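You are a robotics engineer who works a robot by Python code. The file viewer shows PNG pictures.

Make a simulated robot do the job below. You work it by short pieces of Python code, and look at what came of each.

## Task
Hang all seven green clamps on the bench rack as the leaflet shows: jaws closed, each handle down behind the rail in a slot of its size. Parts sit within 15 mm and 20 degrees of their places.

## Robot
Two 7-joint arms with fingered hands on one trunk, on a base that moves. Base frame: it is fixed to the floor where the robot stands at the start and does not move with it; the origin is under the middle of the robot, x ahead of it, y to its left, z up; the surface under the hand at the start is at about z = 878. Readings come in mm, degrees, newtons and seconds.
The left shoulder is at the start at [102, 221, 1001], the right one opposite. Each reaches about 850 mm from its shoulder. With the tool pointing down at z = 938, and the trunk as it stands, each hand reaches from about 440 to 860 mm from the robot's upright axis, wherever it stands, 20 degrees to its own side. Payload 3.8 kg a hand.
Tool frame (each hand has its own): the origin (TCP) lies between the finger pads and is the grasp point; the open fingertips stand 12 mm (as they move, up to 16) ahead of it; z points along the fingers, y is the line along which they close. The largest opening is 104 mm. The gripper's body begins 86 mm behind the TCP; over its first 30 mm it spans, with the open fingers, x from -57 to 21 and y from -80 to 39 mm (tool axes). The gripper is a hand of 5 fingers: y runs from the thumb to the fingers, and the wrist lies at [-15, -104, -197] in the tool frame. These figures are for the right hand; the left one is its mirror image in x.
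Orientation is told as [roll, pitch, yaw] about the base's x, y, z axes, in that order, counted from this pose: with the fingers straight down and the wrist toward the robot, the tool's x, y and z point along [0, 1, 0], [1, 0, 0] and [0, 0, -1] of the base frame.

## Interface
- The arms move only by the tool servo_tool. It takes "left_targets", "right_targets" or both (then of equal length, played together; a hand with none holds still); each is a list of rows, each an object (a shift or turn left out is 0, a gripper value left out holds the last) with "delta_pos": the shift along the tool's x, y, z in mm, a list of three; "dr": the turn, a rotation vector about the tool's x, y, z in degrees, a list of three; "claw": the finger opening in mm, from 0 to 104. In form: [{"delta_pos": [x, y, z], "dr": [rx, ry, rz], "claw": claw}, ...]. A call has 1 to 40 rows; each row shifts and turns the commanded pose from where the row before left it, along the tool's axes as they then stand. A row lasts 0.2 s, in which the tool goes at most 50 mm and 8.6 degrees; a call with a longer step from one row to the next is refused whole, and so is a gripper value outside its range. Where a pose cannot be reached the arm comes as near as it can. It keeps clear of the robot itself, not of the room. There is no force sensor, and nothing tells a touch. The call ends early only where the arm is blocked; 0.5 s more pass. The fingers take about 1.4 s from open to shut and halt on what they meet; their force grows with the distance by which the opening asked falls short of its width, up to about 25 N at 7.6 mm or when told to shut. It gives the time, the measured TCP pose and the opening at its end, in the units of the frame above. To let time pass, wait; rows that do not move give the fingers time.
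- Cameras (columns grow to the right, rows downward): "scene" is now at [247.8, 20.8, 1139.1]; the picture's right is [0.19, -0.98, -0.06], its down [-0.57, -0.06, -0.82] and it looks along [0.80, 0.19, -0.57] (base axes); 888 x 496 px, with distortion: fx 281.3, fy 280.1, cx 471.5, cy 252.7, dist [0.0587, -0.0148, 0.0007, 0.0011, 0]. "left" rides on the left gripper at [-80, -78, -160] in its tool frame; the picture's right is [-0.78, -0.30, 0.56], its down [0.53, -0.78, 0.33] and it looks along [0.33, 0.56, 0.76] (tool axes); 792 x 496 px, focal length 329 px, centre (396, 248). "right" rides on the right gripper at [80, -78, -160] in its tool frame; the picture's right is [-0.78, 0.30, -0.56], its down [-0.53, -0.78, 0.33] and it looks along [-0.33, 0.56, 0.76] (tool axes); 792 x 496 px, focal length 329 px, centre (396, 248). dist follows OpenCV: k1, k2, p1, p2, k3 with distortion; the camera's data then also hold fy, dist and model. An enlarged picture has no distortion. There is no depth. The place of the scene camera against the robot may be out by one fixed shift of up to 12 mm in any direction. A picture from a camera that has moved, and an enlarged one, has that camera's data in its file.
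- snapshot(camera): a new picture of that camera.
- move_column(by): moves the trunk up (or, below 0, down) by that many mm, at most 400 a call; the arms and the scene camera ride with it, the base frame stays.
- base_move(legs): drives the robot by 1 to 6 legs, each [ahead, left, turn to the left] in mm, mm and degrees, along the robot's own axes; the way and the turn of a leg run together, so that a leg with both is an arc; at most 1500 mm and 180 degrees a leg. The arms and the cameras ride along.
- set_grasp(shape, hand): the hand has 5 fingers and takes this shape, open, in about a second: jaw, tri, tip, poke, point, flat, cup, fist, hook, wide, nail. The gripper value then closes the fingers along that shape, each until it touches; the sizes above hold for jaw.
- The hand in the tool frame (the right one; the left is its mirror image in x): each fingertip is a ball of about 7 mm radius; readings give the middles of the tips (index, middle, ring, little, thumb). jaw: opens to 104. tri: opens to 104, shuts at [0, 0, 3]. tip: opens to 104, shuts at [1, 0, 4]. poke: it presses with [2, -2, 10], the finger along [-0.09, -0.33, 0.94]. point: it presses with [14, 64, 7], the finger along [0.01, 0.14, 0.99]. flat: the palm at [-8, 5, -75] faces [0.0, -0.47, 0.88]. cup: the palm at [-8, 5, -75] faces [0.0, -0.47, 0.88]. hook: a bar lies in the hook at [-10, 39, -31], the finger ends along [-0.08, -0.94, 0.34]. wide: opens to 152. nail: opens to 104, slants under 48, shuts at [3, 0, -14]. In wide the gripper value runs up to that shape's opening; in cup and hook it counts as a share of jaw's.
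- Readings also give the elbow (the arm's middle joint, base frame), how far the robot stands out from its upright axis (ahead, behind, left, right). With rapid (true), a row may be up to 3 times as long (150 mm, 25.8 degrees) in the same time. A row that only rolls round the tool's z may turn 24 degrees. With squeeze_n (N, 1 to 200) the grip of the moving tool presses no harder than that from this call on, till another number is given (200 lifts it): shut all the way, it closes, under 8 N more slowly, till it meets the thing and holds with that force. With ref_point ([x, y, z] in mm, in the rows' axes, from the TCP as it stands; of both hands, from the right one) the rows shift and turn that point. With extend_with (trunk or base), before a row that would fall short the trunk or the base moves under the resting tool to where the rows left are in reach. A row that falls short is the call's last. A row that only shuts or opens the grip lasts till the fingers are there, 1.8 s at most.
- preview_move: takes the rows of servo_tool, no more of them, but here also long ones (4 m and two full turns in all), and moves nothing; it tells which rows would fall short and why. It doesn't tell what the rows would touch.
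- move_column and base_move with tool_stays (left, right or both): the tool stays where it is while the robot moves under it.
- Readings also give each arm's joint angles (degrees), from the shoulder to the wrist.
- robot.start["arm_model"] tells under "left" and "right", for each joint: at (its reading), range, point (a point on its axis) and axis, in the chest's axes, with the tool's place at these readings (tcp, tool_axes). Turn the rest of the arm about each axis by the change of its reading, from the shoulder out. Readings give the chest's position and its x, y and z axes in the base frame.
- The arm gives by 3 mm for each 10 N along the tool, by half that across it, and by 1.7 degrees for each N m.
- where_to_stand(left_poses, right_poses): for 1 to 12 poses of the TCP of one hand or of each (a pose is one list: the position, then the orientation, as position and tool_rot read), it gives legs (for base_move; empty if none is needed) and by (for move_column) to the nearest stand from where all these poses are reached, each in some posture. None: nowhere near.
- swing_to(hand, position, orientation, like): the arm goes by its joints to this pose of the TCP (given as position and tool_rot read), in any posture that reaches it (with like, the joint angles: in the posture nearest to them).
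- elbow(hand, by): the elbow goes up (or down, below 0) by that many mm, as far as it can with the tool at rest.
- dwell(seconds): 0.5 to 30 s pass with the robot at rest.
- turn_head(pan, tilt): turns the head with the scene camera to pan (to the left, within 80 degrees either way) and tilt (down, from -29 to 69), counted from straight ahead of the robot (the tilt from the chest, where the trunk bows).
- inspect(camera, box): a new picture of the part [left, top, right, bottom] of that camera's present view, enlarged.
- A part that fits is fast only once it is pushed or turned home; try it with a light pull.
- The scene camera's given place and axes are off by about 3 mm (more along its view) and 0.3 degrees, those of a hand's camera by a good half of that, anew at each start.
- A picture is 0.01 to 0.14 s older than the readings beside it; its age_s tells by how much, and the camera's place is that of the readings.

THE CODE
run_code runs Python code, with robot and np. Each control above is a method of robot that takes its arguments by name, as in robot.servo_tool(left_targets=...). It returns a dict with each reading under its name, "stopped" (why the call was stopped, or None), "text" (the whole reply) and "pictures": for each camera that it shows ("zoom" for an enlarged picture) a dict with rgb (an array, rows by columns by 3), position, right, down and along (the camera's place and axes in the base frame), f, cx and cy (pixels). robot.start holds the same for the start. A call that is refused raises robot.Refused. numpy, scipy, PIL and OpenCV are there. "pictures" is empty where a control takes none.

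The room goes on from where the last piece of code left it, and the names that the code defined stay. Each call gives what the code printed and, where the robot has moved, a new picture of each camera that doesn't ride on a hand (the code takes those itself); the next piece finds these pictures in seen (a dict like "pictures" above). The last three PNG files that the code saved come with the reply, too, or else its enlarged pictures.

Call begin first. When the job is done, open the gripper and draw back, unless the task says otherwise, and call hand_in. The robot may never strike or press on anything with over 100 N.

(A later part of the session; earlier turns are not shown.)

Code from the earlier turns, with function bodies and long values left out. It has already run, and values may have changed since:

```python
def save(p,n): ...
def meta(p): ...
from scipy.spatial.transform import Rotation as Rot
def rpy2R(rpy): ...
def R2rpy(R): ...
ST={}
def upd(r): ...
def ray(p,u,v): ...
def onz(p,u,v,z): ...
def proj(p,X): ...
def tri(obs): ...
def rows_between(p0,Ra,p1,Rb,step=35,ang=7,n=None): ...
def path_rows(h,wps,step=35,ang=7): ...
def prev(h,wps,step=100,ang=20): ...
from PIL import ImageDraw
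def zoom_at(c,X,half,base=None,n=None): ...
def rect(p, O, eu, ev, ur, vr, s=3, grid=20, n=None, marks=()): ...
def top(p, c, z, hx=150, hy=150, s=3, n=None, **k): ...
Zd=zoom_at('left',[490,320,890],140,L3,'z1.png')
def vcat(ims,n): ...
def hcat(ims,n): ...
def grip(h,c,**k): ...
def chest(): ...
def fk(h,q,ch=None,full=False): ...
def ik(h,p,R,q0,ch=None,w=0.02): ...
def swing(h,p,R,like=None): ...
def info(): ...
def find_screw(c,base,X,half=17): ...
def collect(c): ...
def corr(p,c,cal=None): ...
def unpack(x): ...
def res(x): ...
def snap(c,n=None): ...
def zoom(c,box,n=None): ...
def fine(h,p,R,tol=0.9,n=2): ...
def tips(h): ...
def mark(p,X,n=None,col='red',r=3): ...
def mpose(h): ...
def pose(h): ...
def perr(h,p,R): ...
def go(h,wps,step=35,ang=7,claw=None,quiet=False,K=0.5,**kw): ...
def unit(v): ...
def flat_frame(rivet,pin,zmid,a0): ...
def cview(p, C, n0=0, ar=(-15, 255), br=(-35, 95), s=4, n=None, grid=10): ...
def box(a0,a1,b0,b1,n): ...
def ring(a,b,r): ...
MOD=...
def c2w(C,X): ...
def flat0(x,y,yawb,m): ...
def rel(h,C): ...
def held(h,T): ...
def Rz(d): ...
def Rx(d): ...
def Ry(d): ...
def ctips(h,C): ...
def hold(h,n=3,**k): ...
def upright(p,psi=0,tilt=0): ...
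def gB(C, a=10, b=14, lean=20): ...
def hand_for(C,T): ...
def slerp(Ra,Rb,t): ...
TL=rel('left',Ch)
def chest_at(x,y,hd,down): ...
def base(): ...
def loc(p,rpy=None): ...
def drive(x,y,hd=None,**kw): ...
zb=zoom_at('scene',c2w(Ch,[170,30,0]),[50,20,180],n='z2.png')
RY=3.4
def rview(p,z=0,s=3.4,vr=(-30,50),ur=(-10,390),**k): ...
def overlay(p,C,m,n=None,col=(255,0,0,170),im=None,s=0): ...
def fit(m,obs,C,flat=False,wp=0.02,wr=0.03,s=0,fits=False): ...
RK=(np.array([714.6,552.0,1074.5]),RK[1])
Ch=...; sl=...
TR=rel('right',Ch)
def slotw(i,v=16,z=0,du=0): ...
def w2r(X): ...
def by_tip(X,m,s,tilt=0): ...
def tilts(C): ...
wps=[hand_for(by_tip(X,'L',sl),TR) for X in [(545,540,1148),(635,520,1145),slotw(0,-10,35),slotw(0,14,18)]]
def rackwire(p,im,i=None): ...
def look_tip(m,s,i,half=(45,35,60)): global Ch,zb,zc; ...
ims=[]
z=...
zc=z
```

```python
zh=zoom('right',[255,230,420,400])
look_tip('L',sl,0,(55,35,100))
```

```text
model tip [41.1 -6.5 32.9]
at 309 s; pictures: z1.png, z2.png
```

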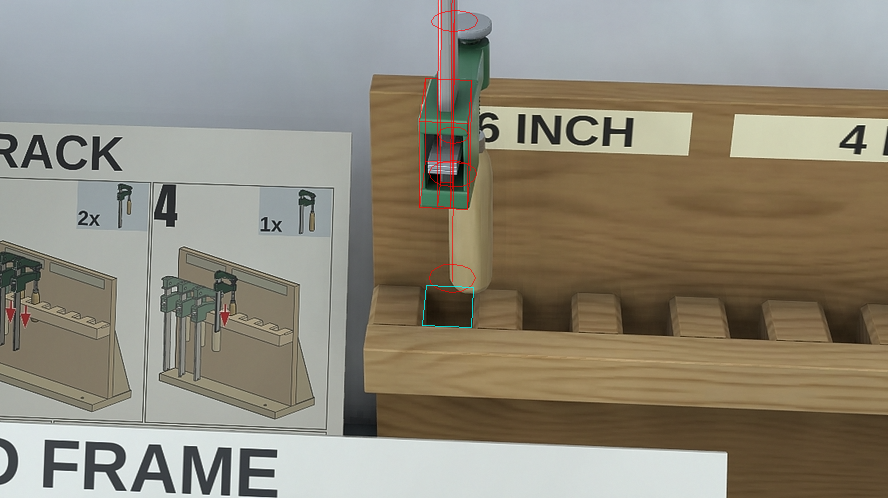

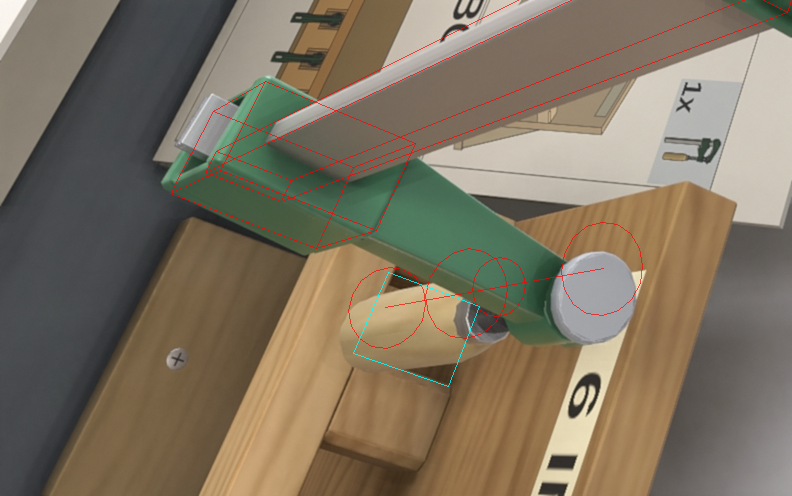

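```python
Ch=fit('L',[(zb,'swivel',471,25),(zb,'tip',469.5,282),(zb,'tip',469.5,282),(zb,'bol',422,207),(zb,'bol2',466,207),(zc,'swivel',594,297),(zc,'tip',374,333),(zc,'bou',258,76),(zc,'bou2',209,161),(zc,'bol2',163,183),(zh,'top',507,177),(zh,'rivet2',451,230),(zh,'hto',463,106)],Ch,s=sl)
TR=rel('right',Ch);print('tilts',tilts(Ch),'tip',w2r(c2w(Ch,[187+sl,70.7,0])))
go('right',[hand_for(by_tip(slotw(0,15,12),'L',sl),TR)],step=4,ang=0.8)
upd(robot.dwell(seconds=2.5))
look_tip('L',sl,0,(55,35,100))
```

```text
fit resid [2.6 0.8 0.8 1.2 0.4 0.8 2.1 1.9 1.4 1.1 1.5 1.1 0.6] change [ 0.8  2.   1.7 -0.8  0.5 -4.7  0. ]
tilts [ 4.7 -0.8 -0.3] tip [49.4 -9.2 34. ]
right at [ 679.5  517.2 1415.6] [-4.1 -4.  94. ] err [0.6 2.  0.7] [-0.3 -0.  -0.3] gap 8.0 q [ 93.9  28.  -41.9  47.8  86.2 -98.3 -46.4]
model tip [37.9 15.7 12.7]
at 313 s; pictures: scene, z1.png, z2.png
```

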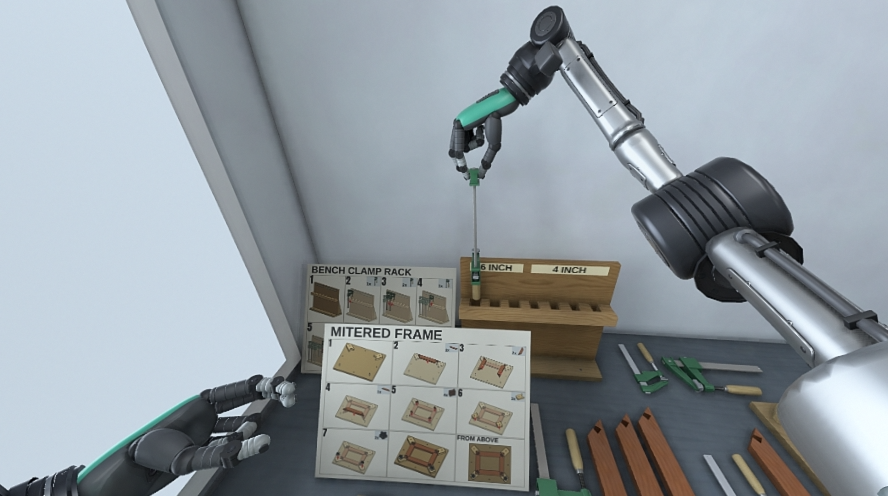

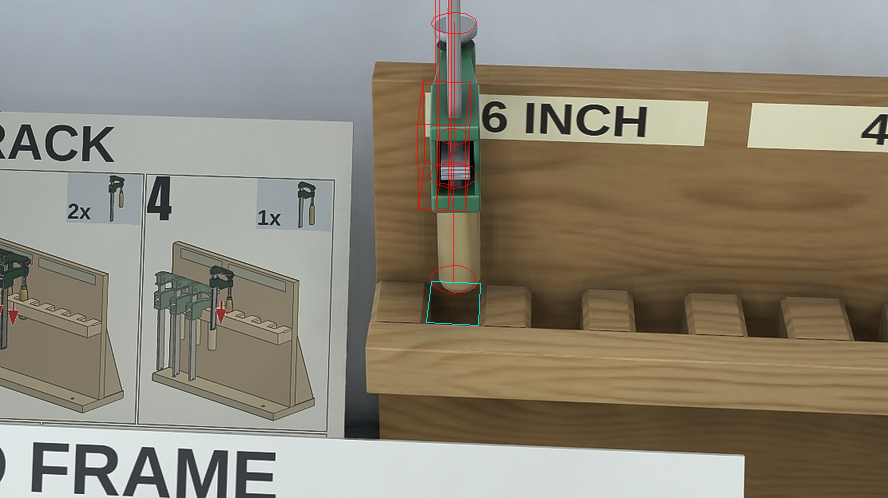

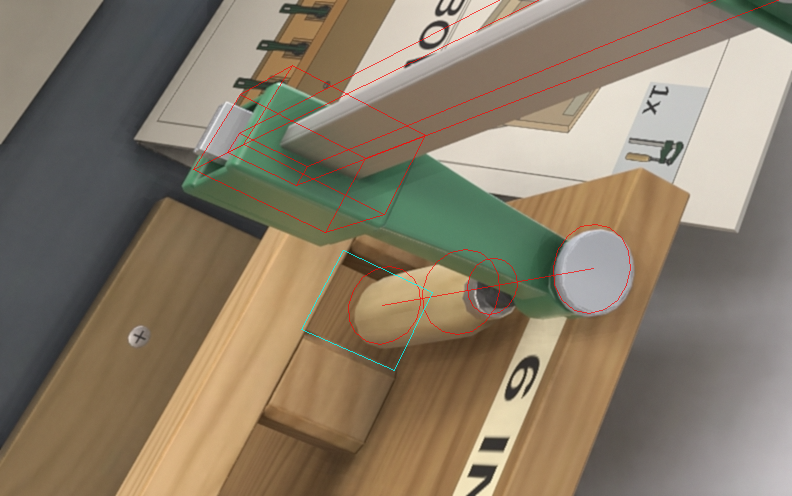

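```python
def nudge(h,du=0,dv=0,dz=0,step=5,**k):
    p,R=pose(h);return go(h,[(p+RK[1]@np.array([dv,-du,dz]),R)],step=step,**k)
nudge('right',du=-1.8,quiet=True)
nudge('right',dz=-32,step=4)
look_tip('L',sl,0,(55,35,100))
```

```text
right at [ 677.5  519.5 1382.3] [-4.1 -4.  94. ] err [-1.5  0.7 -1.6] [-0.1 -0.  -0.1] gap 6.7 q [ 87.8  30.8 -40.9  54.8  86.4 -95.8 -45. ]
model tip [ 35.9  13.8 -20.6]
at 316 s; pictures: scene, z1.png, z2.png
```

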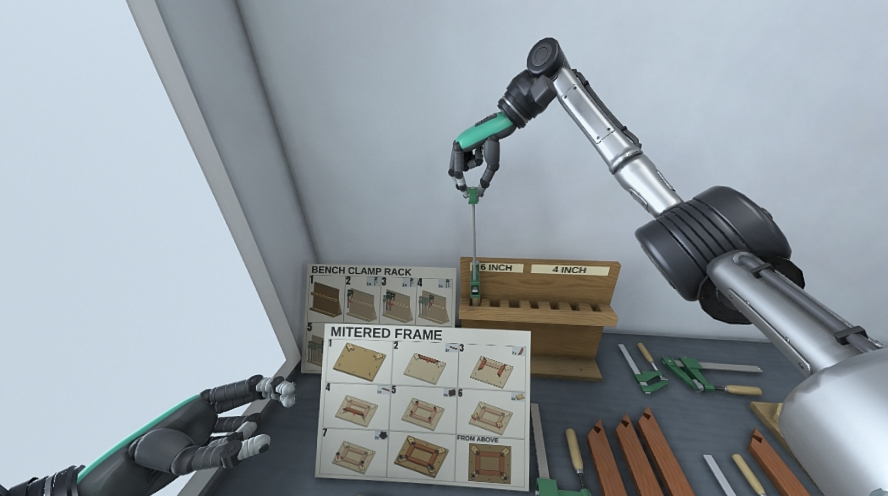

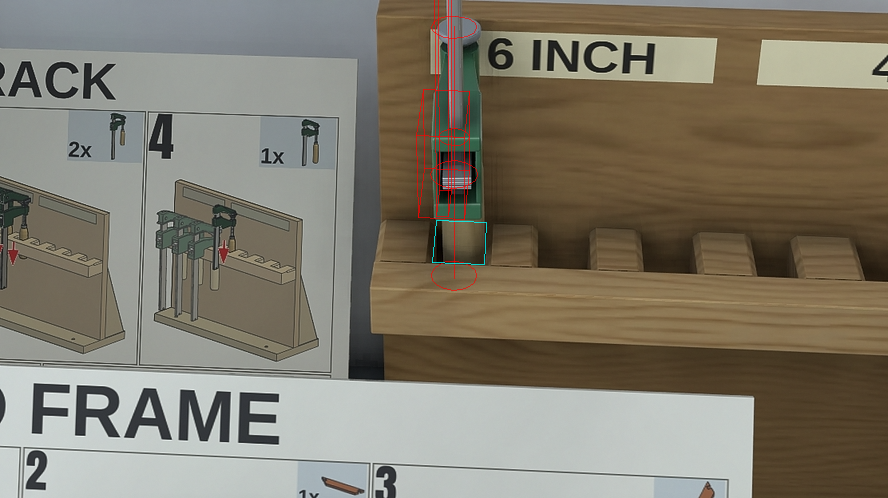

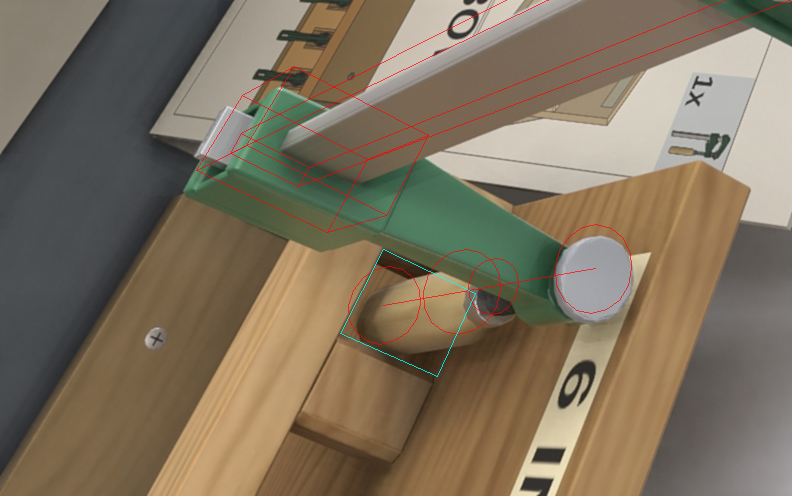

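```python
print('head',w2r(held('right',TR)[0]))
nudge('right',dz=-90,step=8)
look_tip('L',sl,0,(55,35,130))
nudge('right',dz=-25,step=4)
Ch=held('right',TR);print('head',w2r(Ch[0]),ST['right_fingertips'])
zb=zoom_at('scene',slotw(0,-20,110),[55,35,140],n='z3.png')
```

```text
head [ 33.9 -56.8 320.2]
right at [ 679.2  520.3 1292.3] [-4.1 -4.1 93.9] err [ 0.9  1.2 -0.8] [ 0.   0.  -0.1] gap 7.7 q [ 75.   35.7 -41.2  64.8  87.2 -87.7 -45.9]
model tip [  34.7   15.5 -110.6]
right at [ 676.3  519.7 1268.2] [-4.1 -4.  93.9] err [-2.4 -0.   0.5] [-0.1 -0.  -0.1] gap 7.6 q [ 71.6  36.5 -41.   66.6  86.9 -85.7 -46.5]
head [ 33.6 -58.  206.1] [[6.2, 10.2, 3.3], [-9.5, 11.0, 4.8], [-25.5, -4.9, -65.8], [-36.8, -4.5, -71.1], [-1.5, -13.1, 2.0]]
at 321 s; pictures: scene, z1.png, z2.png, z3.png
```

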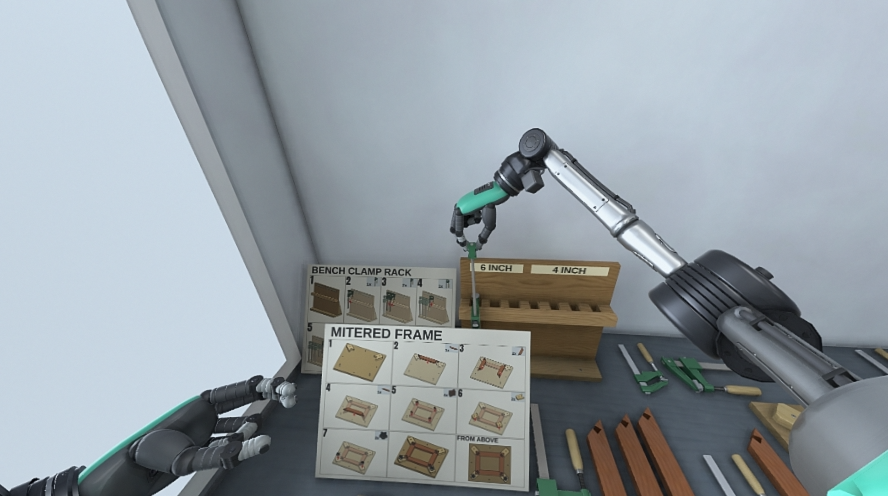

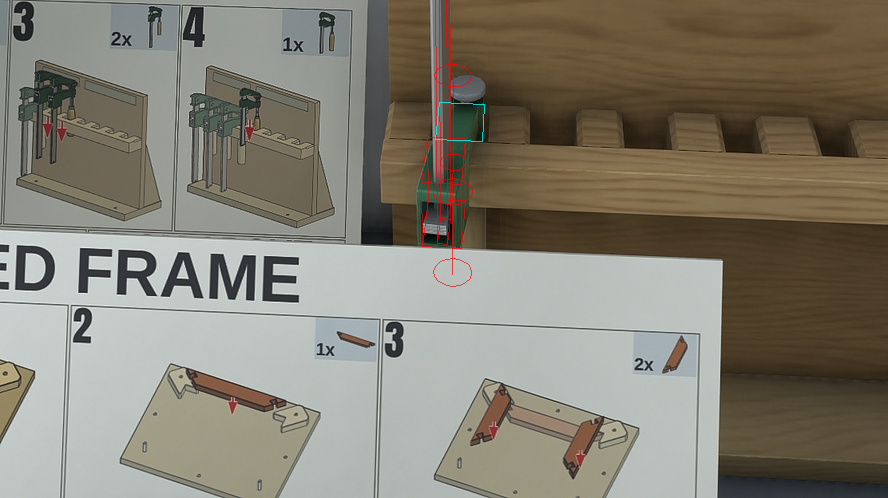

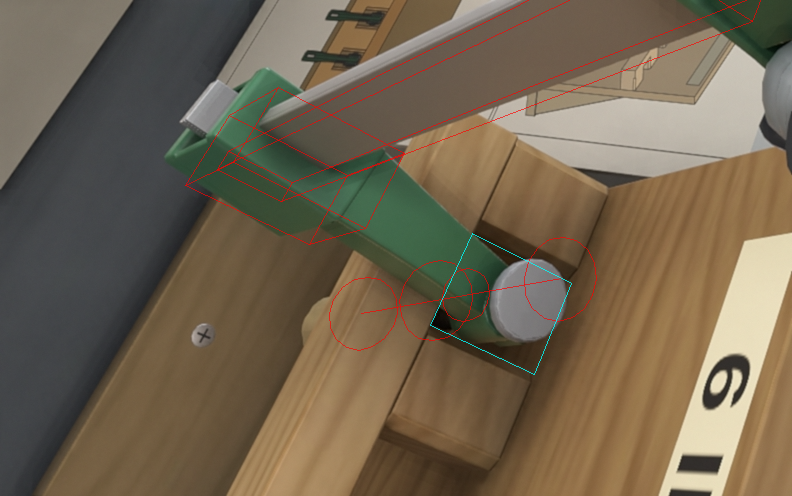

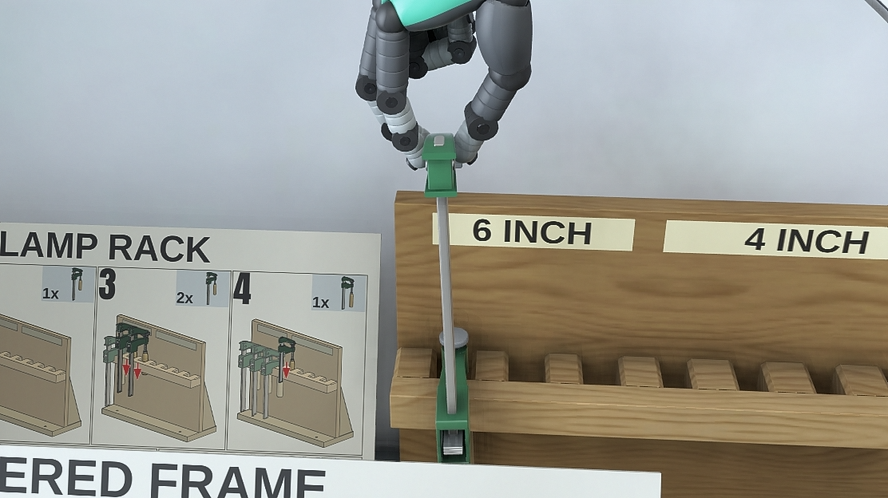

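```python
nudge('right',du=3,dv=1,dz=-60,step=8)
nudge('right',dz=-66,step=6)
Ch=held('right',TR);print('head',w2r(Ch[0]),ST['right_fingertips'])
zb=zoom_at('scene',slotw(0,-20,50),[55,35,70],n='z1.png')
zc=zoom_at('right',slotw(0,-20,10),[65,45,70],n='z2.png')
```

```text
right at [ 679.8  516.9 1207.9] [-4.1 -4.1 94. ] err [ 1.1  0.1 -0.1] [0.1 0.  0.1] gap 7.6 q [ 65.3  38.3 -42.3  68.   87.4 -79.9 -49.8]
right at [ 678.9  518.2 1141.5] [-4.  -4.4 94.3] err [-0.3  1.4 -0.4] [0.3 0.1 0.3] gap 7.6 q [ 58.4  37.8 -42.1  66.9  86.8 -74.3 -54.8]
head [ 35.4 -55.5  79.4] [[6.8, 9.7, 4.1], [-10.8, 9.9, 3.7], [-25.5, -4.9, -65.8], [-36.8, -4.5, -71.1], [-1.2, -14.6, 3.2]]
at 326 s; pictures: scene, z1.png, z2.png
```

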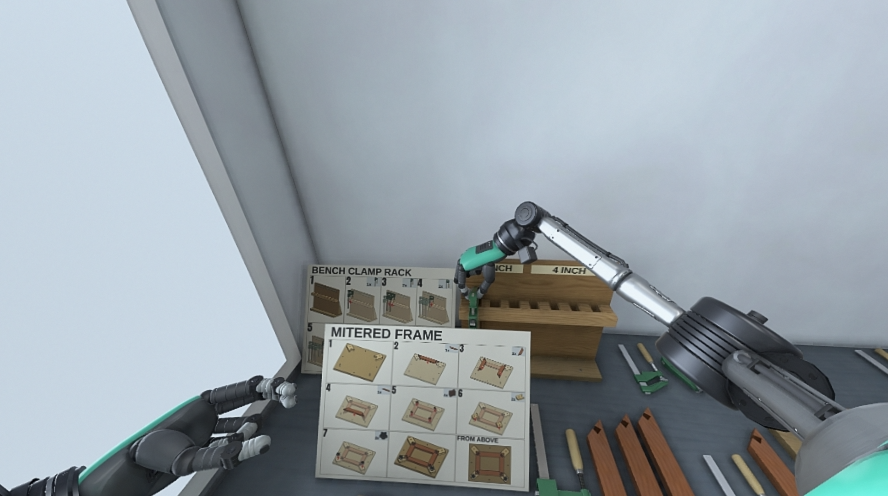

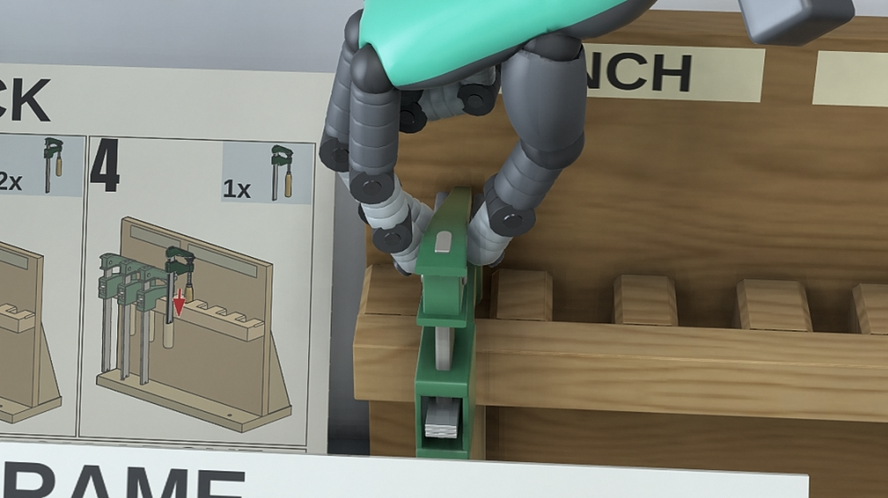

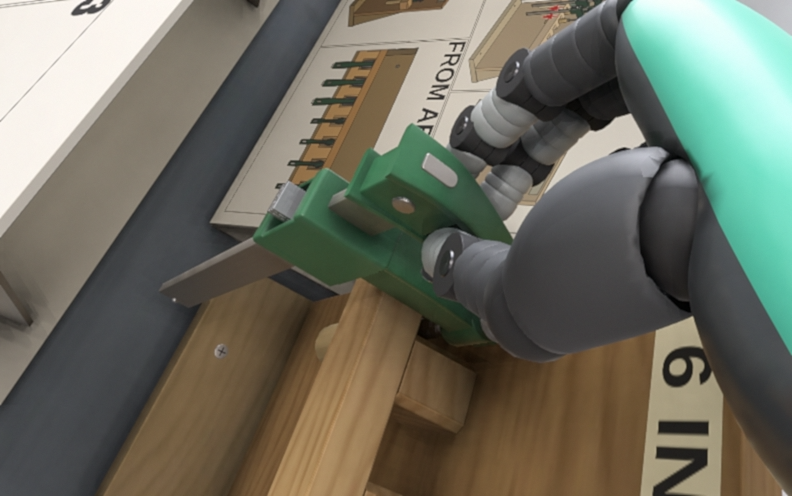

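```python
nudge('right',dz=-6.5,step=2.5)
print('head',w2r(held('right',TR)[0]),ST['right_fingertips'])
grip('right',24);hold('right',4)
nudge('right',dz=40,step=6);nudge('right',dz=70,dv=-20,du=30,step=20)
C1=(slotw(0,16-70.7,73),upright([0,0,0],RY)[1])
zb=zoom_at('scene',slotw(0,-20,30),[55,35,70]);overlay(zb,C1,'L','z1.png')
zc=zoom_at('right',slotw(0,-20,10),[65,45,70]);overlay(zc,C1,'L','z2.png');
```

```text
right at [ 676.9  516.4 1136.5] [-4.3 -4.4 94.2] err [-2.2 -1.1  1.3] [ 0.2 -0.2  0. ] gap 7.0 q [ 57.7  37.9 -42.1  67.4  86.6 -73.7 -54.8]
head [ 37.1 -57.7  74.3] [[11.3, 8.9, 3.8], [-8.7, 10.5, 4.4], [-25.5, -4.9, -65.8], [-36.8, -4.5, -71.1], [-1.2, -14.6, 3.2]]
right gap 25.7 [[9.2, 19.0, 3.7], [-9.0, 19.0, 4.8], [-24.7, -6.5, -58.2], [-36.3, -6.7, -62.4], [0.9, -19.6, 2.7]]
right at [ 677.9  517.  1175.4] [-4.2 -4.4 94.4] err [-0.1  0.  -0.5] [ 0.1 -0.   0.2] gap 25.3 q [ 61.1  38.1 -41.3  68.3  86.7 -77.4 -52.2]
right at [ 658.8  486.4 1245.8] [-3.8 -4.4 94.3] err [-1.   0.6  0.2] [0.  0.4 0. ] gap 25.3 q [ 64.5  44.6 -39.4  76.7  90.9 -83.6 -45.9]
at 333 s; pictures: scene, z1.png, z2.png
```

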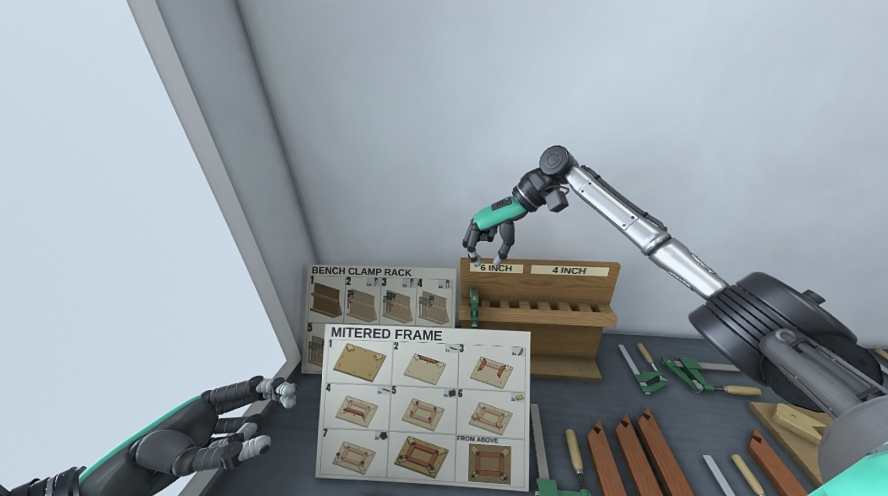

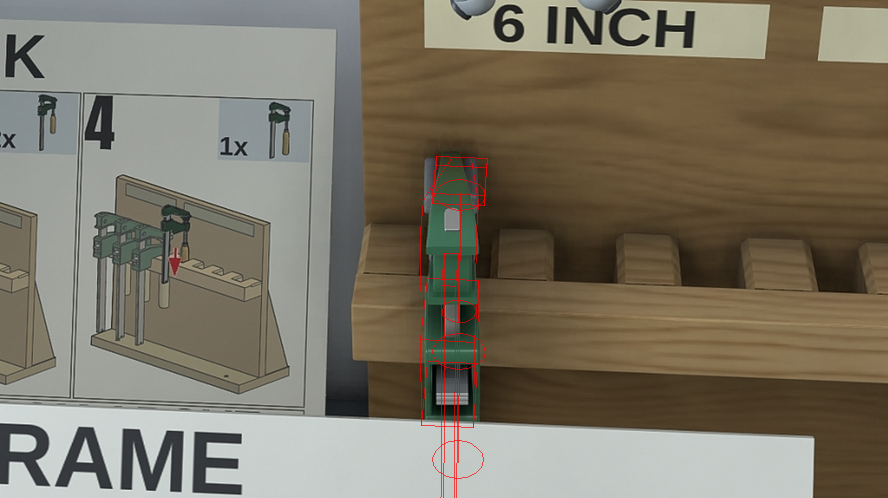

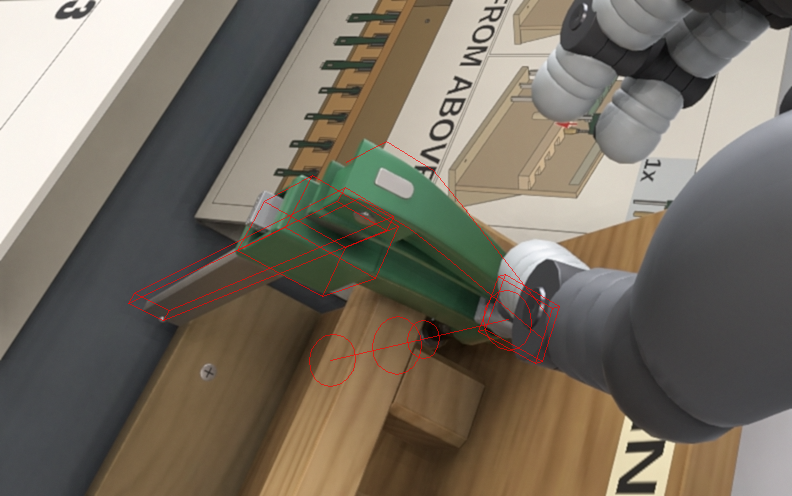

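```python
go('right',[([620,330,1240],rpy2R([-25,0,85]))],step=30,ang=5)
zc=zoom_at('right',slotw(0,-15,40),[55,15,50],n='z1.png')
go('right',[loc([400,-230,1400],[0,0,60])],step=40)
drive(0,380,None)
drive(-20,150,0)
upd(robot.turn_head(pan=20,tilt=45))
zb=zoom_at('scene',[490,320,870],[130,70,10],n='z2.png')
info()
```

```text
right at [ 620.7  330.  1237.5] [-24.9   0.2  85. ] err [ 0.7  0.  -2.5] [-0.2  0.1 -0. ] gap 25.3 q [ 33.9  92.9 -28.2 115.4  98.8 -50.8 -44. ]
right at [ 514.8  421.5 1399.8] [ 0.  0. 87.] err [ 0.6  1.  -0.2] [0. 0. 0.] gap 25.3 q [  74.1   56.9  -30.1  104.5  102.5 -100.8  -11.1]
base [-2.5, 374.7, 27.2] [463.0, 391.0, 378.0, 538.0]
base [-27.5, 153.2, -0.8] [468.0, 370.0, 378.0, 538.0]
robot x, y, heading [-27.4, 153.3, -0.8]
trunk travel left (down, up) [-449.0, 7.0]
chest position [-55.6, 155.2, 1379.4]
chest axes [[1.0, -0.0081, -0.0005], [0.0081, 1.0, 0.0], [0.0005, 0.0, 1.0]]
stands out [468.0, 370.0, 380.0, 536.0]
left_position [338.8, 262.1, 1210.8]
left_tool_rot [-85.1, 9.8, -10.4]
left_joint angles [-5.0, 2.2, 18.1, 125.4, 80.3, -86.3, 37.6]
left_elbow [-11.8, 396.2, 1084.1]
right_position [375.1, -75.7, 1399.3]
right_tool_rot [-0.1, -0.1, 59.7]
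right_joint angles [74.0, 56.9, -30.1, 104.5, 102.5, -100.8, -11.1]
right_elbow [150.8, -304.8, 1353.5]
at 344 s; pictures: scene, z1.png, z2.png
```

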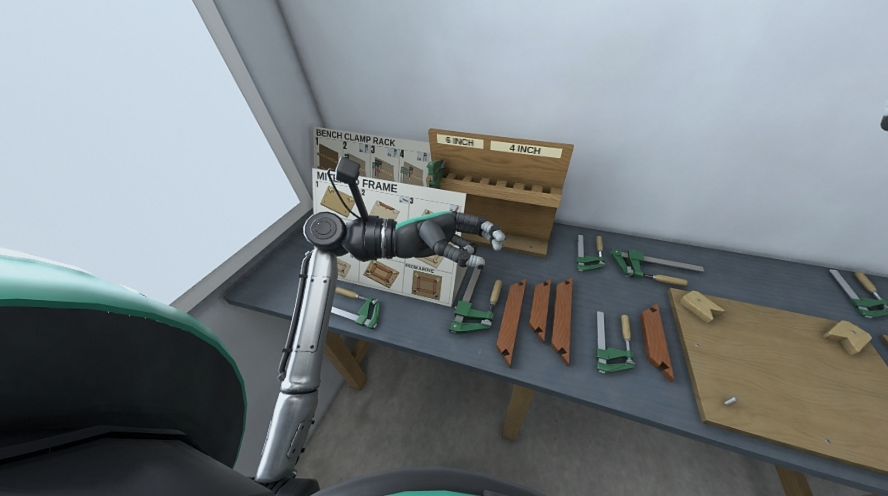

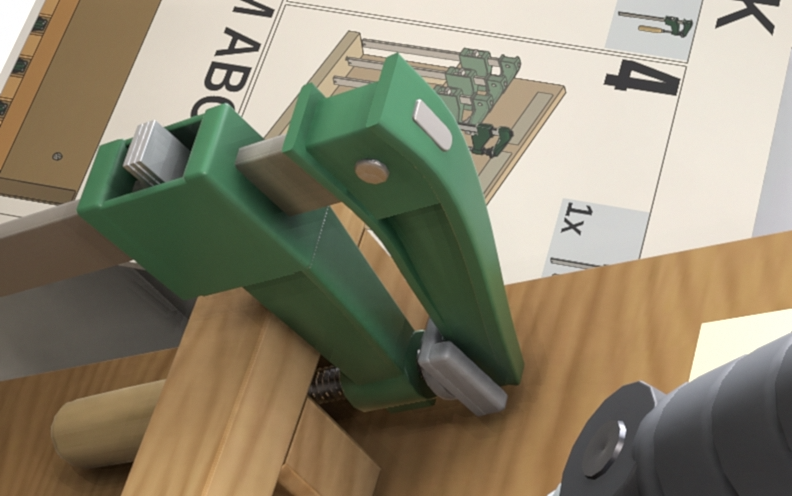

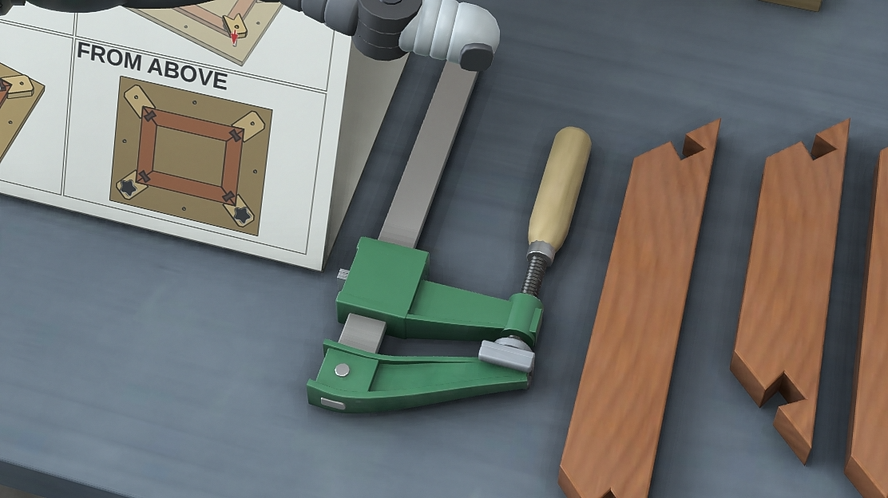

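```python
C=fit('L',[(zb,'rivet',342,370),(zb,'bil',430,252),(zb,'bol',360,237),(zb,'pad',506,349),(Zd,'pin',415,137),(Zd,'rivet',622,403)],flat0(372,347,-87,'L'),flat=True)
print(C[0],R2rpy(C[1]))
print('leaflet corner',onz(zb,322,270,863),onz(zb,322,270,860.3),'table edge',onz(zb,10,463,860.3),'strip',onz(zb,560,470,878),onz(zb,633,158,878))
def P3(C,a,b,th=12):
    y=np.array([np.cos(np.radians(th)),-np.sin(np.radians(th)),0]);z=np.array([0,0,1.]);return c2w(C,[a,b,-3.5]),C[1]@np.stack([np.cross(y,z),y,z],1)
G,RG=P3(C,44,46);print(G,R2rpy(RG))
print(ik('left',G,RG,ST['left_joint angles']))
C2=(C[0]+[-35,-7,0],C[1]);g2,R2=c2w(C2,[84,2,-3.5]),C2[1]@Rz(-16)
q,e=ik('left',g2,R2,[60,40,-50,90,50,-60,-30]);print(q,e,fk('left',q,full=True)[2][3])
go('left',[([360,300,1150],rpy2R([-30,0,10])),(G+[-20,0,150],RG)],step=30,ang=6,claw=76)
info()
```

```text
fit resid [0.3 1.3 1.5 2.  0.6 0.6] change [ 0.3 -2.3  0.2  0.   0.   0.   0. ]
[372.3 344.7 870.2] [  0.    0.  -86.8]
leaflet corner [441.9 379.7 863. ] [443.5 380.5 860.3] table edge [299.1 475.  860.3] strip [370.9 235.7 878. ] [551.8 247.9 878. ]
[418.7 301.2 873.7] [ 0.   0.  15.2]
(array([ -0.4,  10.3, -22.7,  96.2, -15.6, -63.7,  44.6]), np.float64(0.024803016966126926))
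[ 26.   40.9 -46.1  77.2  82.4 -52.3 -62.5] 0.017076186607239394 [ 108.3  550.3 1177.7]
left at [ 397.5  300.2 1022.9] [ 0.1 -0.2 15. ] err [-1.2 -1.  -0.8] [ 0.1 -0.2 -0.2] gap 74.6 q [  8.9  26.  -30.9 121.4  -1.6 -90.7  51.3]
robot x, y, heading [-27.4, 153.3, -0.8]
trunk travel left (down, up) [-449.0, 7.0]
chest position [-55.6, 155.1, 1379.5]
chest axes [[1.0, -0.0082, -0.0005], [0.0082, 1.0, 0.0], [0.0005, 0.0, 1.0]]
stands out [492.0, 370.0, 405.0, 536.0]
left_position [397.5, 300.2, 1022.9]
left_tool_rot [0.1, -0.2, 15.0]
left_joint angles [8.9, 26.0, -30.9, 121.4, -1.6, -90.7, 51.3]
left_elbow [51.4, 489.8, 1116.0]
right_position [375.2, -75.8, 1399.2]
right_tool_rot [-0.1, -0.1, 59.7]
right_joint angles [74.0, 57.0, -30.1, 104.5, 102.5, -100.8, -11.1]
right_elbow [150.8, -304.8, 1353.5]
at 348 s; pictures: scene
```

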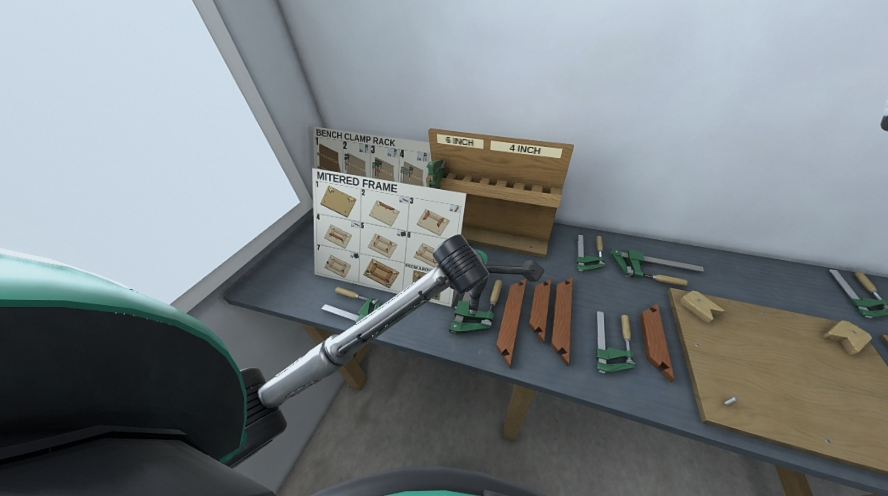

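```python
G,RG=P3(C,48,48.5)
go('left',[(G+[0,0,50],RG)],step=25,claw=66);go('left',[(G+[0,0,24],RG)],step=10);fine('left',G+[0,0,24],RG)
print(ctips('left',C))
go('left',[(G+[0,0,1],RG)],step=7)
print(ctips('left',C))
za=zoom_at('left',G,[55,55,20]);overlay(za,C,'L','z1.png',im=mark(za,tips('left')))
grip('left',0);hold('left',5);print(ST['left_finger_gap'],ctips('left',C))
za=zoom_at('left',G,[55,55,20]);overlay(za,C,'L','z2.png',im=mark(za,tips('left')));
```

```text
left at [422.2 299.2 923.6] [ 0.1 -0.1 14.9] err [-0.7  0.3 -0.1] [ 0.1 -0.1 -0.3] gap 64.8 q [  7.9  23.7 -34.5 104.1  -5.9 -74.1  55.2]
left at [423.3 298.9 895.4] [ 0.1  0.2 15.2] err [ 0.4 -0.  -2.3] [0.  0.2 0. ] gap 64.8 q [  7.6  22.6 -35.   99.1  -7.2 -70.   56.3]
left fine [423.4 298.8 898.1] [ 0.1  0.2 15.2] err [ 0.5 -0.1  0.4] [0.  0.2 0. ] q [  7.6  22.6 -35.   99.5  -7.1 -70.4  56.2]
[[ 89.5  49.  -23.9]
 [ 85.1  31.3 -23.3]
 [ 36.1  25.7 -82.8]
 [ 32.7  14.4 -89.3]
 [  8.   57.6 -24.8]]
left at [422.8 299.5 875.2] [ 0.1  0.2 15.2] err [-0.1  0.6  0.5] [0.  0.2 0. ] gap 64.8 q [  7.3  21.7 -35.4  95.5  -8.4 -66.7  57.2]
[[ 89.3  48.6  -1. ]
 [ 84.8  31.   -0.4]
 [ 35.8  25.3 -59.9]
 [ 32.4  14.1 -66.4]
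 [  7.8  57.2  -1.8]]
left gap 48.1 [[-9.1, 26.5, 3.1], [9.1, 30.4, 3.6], [25.3, -6.6, -56.4], [36.0, -7.5, -62.4], [-0.6, -35.2, 2.9]]
41.9 [[ 75.   51.9  -0.5]
 [ 75.7  34.7  -0.8]
 [ 37.8  24.7 -69.7]
 [ 34.8  13.7 -75.5]
 [ 16.1  54.9  -1.6]]
at 356 s; pictures: scene, z1.png, z2.png
```

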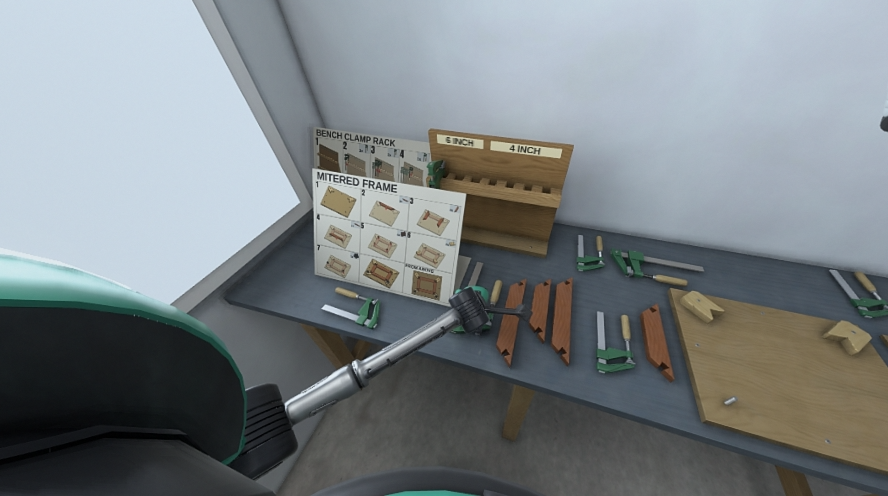

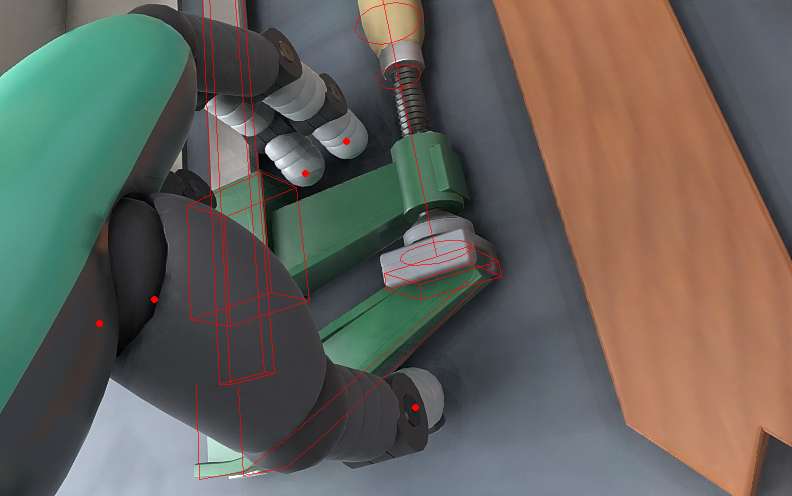

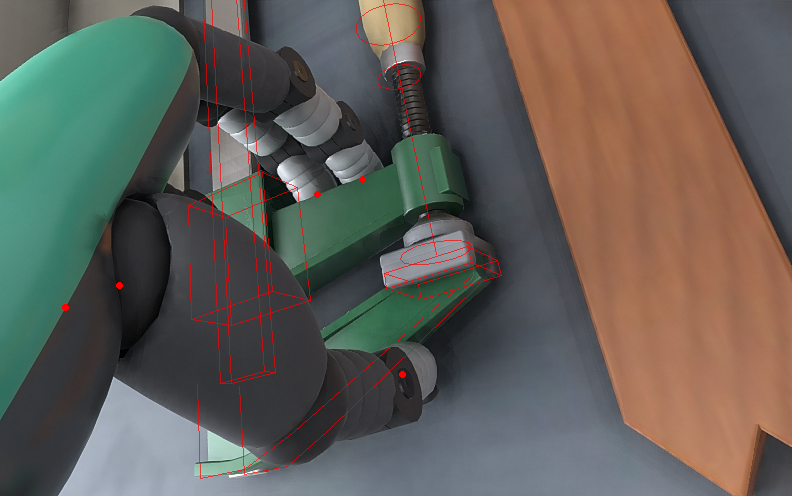

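```python
p,R=pose('left')
go('left',[(p+[-35,-9,1],R)],step=6)
grip('left',64);hold('left',3)
p,R=pose('left');go('left',[(p+[0,0,25],R),(p+[0,0,110],R)],step=12)
C=(C[0]+[-35,-9,0],C[1])
G,RG=c2w(C,[84,2,-3.5]),C[1]@Rz(-16)
go('left',[(G+[-25,0,110],RG)],step=25,claw=47)
zb=zoom_at('scene',c2w(C,[120,30,0]),[135,70,10],n='z1.png')
za=zoom_at('left',c2w(C,[70,30,0]),[90,70,10],n='z2.png')
```

```text
left at [387.9 291.6 877.2] [ 0.1  0.3 15.2] err [0.1 1.4 1.2] [-0.   0.2  0. ] gap 41.9 q [  2.1  23.  -36.1 101.8 -11.3 -68.7  59.3]
left gap 64.3 [[-8.9, 39.1, 3.8], [8.2, 38.7, 3.6], [25.7, -6.7, -55.4], [37.0, -7.6, -61.9], [0.7, -40.8, 3.2]]
left at [386.5 290.3 986.6] [ 0.1  0.1 15.2] err [-1.4 -0.6  0. ] [ 0.1 -0.1  0. ] gap 64.3 q [  5.7  25.3 -33.3 118.5  -5.2 -86.3  53.9]
left at [397.6 337.4 984.3] [  0.4  -0.1 -70.8] err [ 1.4 -1.   0.6] [ 0.  -0.4  0. ] gap 46.3 q [ 21.1  50.3 -35.2 100.6  78.6 -61.8 -47. ]
at 367 s; pictures: scene, z1.png, z2.png
```

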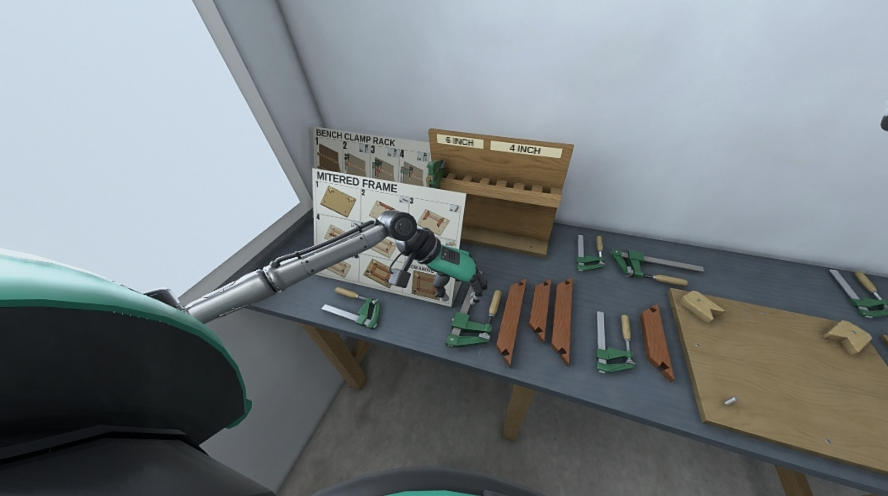

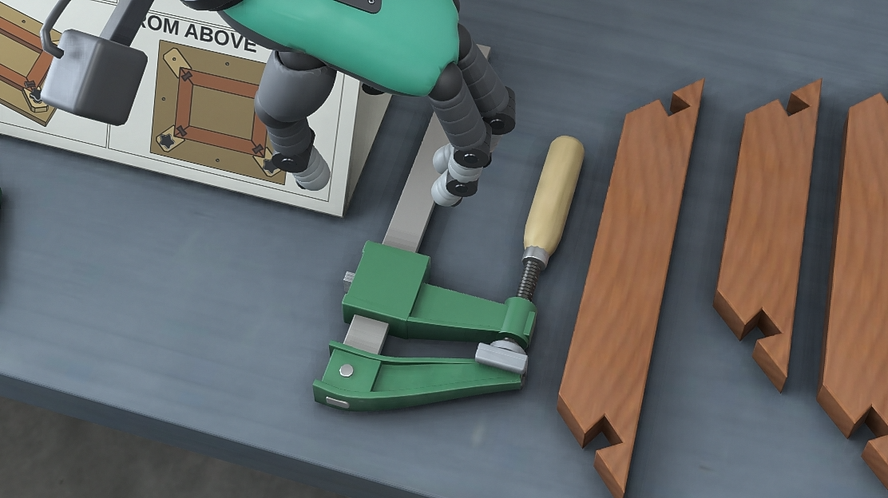

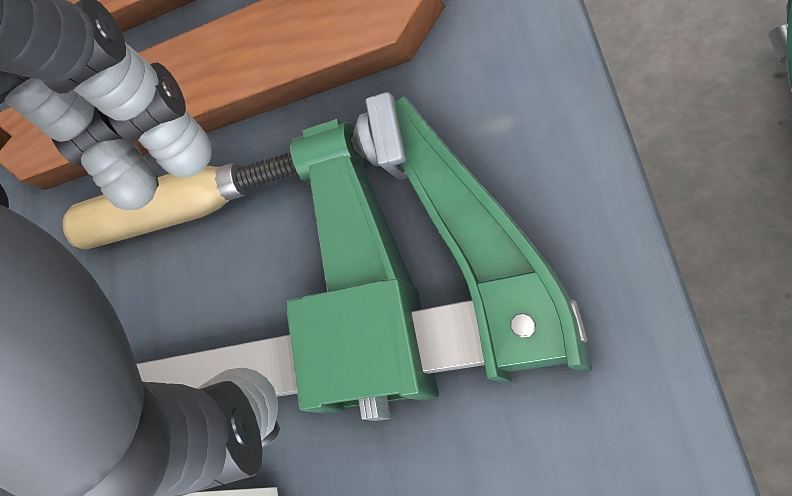

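```python
C=fit('L',[(zb,'rivet',346,370),(zb,'bil',431,256),(zb,'bol',366,241),(zb,'pad',501,354),(zb,'fer',536,256),(za,'rivet',523,325),(za,'bil',287,301),(za,'bol',299,408),(za,'pad',384,130)],C,flat=True)
def pickL(C,a=84,b=2,th=16,gap=47,dz=0,h='left'):
    global G,RG,TL
    G=c2w(C,[a,b,-3.5])+[0,0,dz];RG=C[1]@Rz(-th);print(G,R2rpy(RG))
    go(h,[(G+[0,0,50],RG)],step=20,claw=gap,quiet=True);go(h,[(G+[0,0,22],RG)],step=10,quiet=True);fine(h,G+[0,0,22],RG)
    go(h,[(G,RG)],step=7)
    print(ctips(h,C)[[0,1,4]])
    grip(h,0);hold(h,5);print(ST[h+'_finger_gap'],ctips(h,C)[[0,1,4]])
    TL=rel(h,C)
def lifttest(m,h='left',dz=20):
    global zb,za
    go(h,[(G+[0,0,dz],RG)],step=5)
    print(ST[h+'_fingertips']);Ch=held(h,TL)
    zb=zoom_at('scene',c2w(Ch,[100 if m=='L' else 75,30,0]),[130,130,10] if m=='L' else [90,90,10]);overlay(zb,Ch,m,'z1.png')
    za=zoom_at(h,c2w(Ch,[55,25,0]),[60,60,20]);overlay(za,Ch,m,'z2.png')
pickL(C);lifttest('L')
```

```text
fit resid [0.9 0.7 1.6 1.7 2.2 0.8 1.3 0.3 0.7] change [-1.   1.9 -0.6  0.   0.   0.   0. ]
[420.3 339.4 873.7] [  0.    0.  -71.4]
left fine [419.7 341.  896.2] [  0.    0.1 -71.6] err [-0.6  1.6  0.5] [ 0.1  0.  -0.2] q [ 22.7  40.4 -38.8  81.7  77.9 -57.8 -60.5]
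left at [418.1 337.3 874.9] [  0.    0.1 -71.6] err [-2.2 -2.1  1.2] [ 0.1  0.  -0.2] gap 46.3 q [ 22.3  38.2 -39.5  77.9  77.7 -56.  -63.3]
[[ 81.9  34.1  -0.8]
 [ 99.3  31.   -0.4]
 [ 74.1 -27.5  -1.6]]
left gap 28.8 [[-8.8, 18.5, 3.5], [7.9, 12.9, 3.8], [25.7, -6.7, -55.4], [35.9, -8.0, -62.1], [-0.2, -30.0, 2.2]]
21.4 [[ 78.7  20.7   0.9]
 [ 97.2  10.    0.2]
 [ 75.  -23.    0.8]]
left at [424.2 339.5 893.1] [  0.1  -0.1 -71. ] err [ 3.9  0.1 -0.6] [-0.1 -0.1  0.4] gap 21.3 q [ 23.   39.5 -38.7  80.4  77.8 -57.5 -60.9]
[[-7.3, 16.4, 3.7], [13.2, 11.5, 4.5], [25.3, -2.8, -64.5], [37.1, -6.4, -70.5], [3.5, -26.9, 3.2]]
at 376 s; pictures: scene, z1.png, z2.png
```

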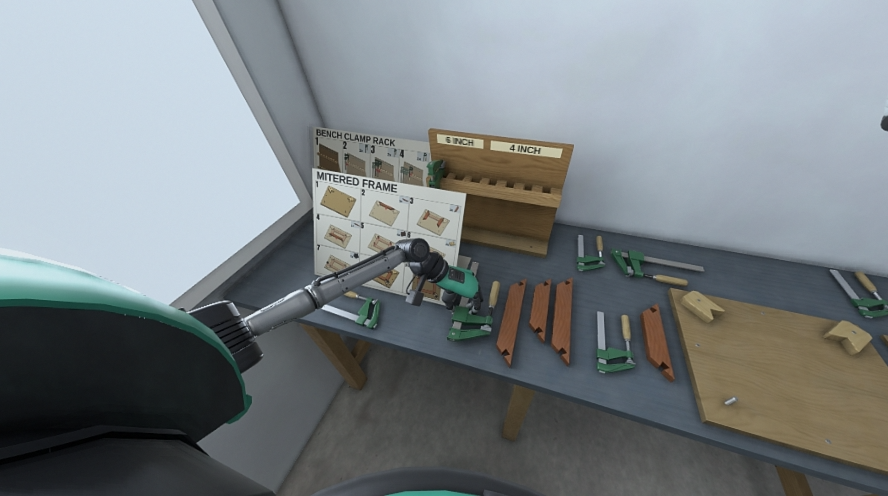

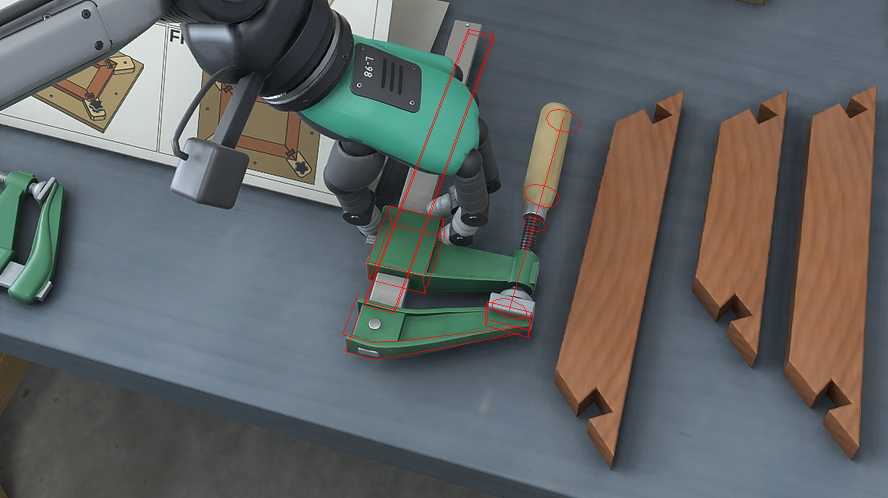

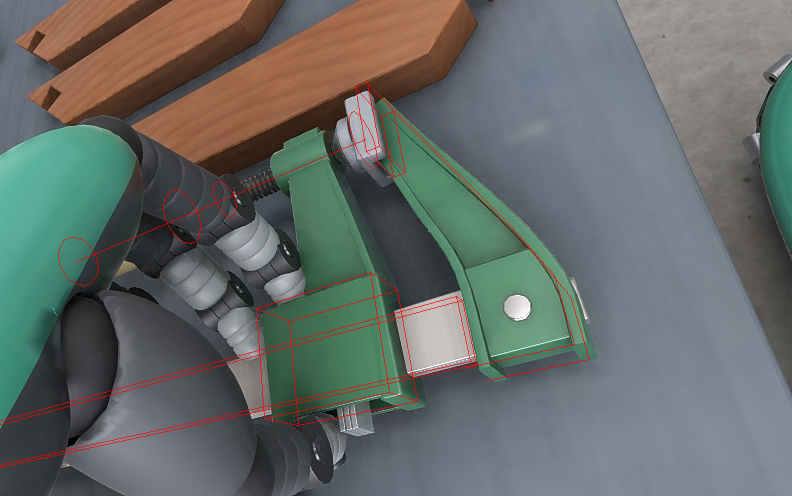

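```python
def to_upright(m,pos,psi=-20):
    global zb,za,Ch
    Ct=upright(pos,psi);pt,Rt=hand_for(Ct,TL)
    go('left',[(pt,Rt)],step=25,ang=5)
    print(ST['left_finger_gap'],ST['left_fingertips'],ST['left_elbow'])
    upd(robot.turn_head(pan=0,tilt=20))
    Ch=held('left',TL);k=1 if m=='L' else 0.7
    zb=zoom_at('scene',c2w(Ch,[120*k,30,0]),[50,30,135*k]);overlay(zb,Ch,m,'z1.png')
    za=zoom_at('left',c2w(Ch,[55*k,30*k,0]),[60*k,10,75*k]);overlay(za,Ch,m,'z2.png')
Ru=upright([0,0,0],-20)[1]@TL[1].T
Rf=flat0(0,0,-30,'L')[1]@TL[1].T
go('left',[(G+[-10,-5,110],RG),([440,200,1040],slerp(RG,Rf,0.4)),([480,130,1130],slerp(Rf,Ru,0.4))],step=25,ang=5)
print(ST['left_elbow'])
to_upright('L',[500,120,1290])
```

```text
left at [ 479.2  131.5 1131.9] [-35.6   7.2 -13.4] err [-0.8  1.5  1.9] [-0.2 -0.1  0. ] gap 18.1 q [ 36.6  16.8 -31.7  96.   48.  -75.4  39.6]
[175.7, 443.1, 1168.9]
left at [ 505.5  120.7 1208.4] [-90.2  15.7 -20.1] err [ 1.8 -0.9 -0.3] [-0.2  0.   0.1] gap 18.0 q [ 32.6  13.1 -19.8  80.   91.4 -61.4  38. ]
18.0 [[-8.0, 17.7, 3.5], [7.3, 11.0, 4.1], [25.3, -2.8, -64.5], [37.1, -6.4, -70.5], [1.4, -25.8, 3.1]] [162.7, 430.1, 1152.4]
at 386 s; pictures: scene, z1.png, z2.png
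```

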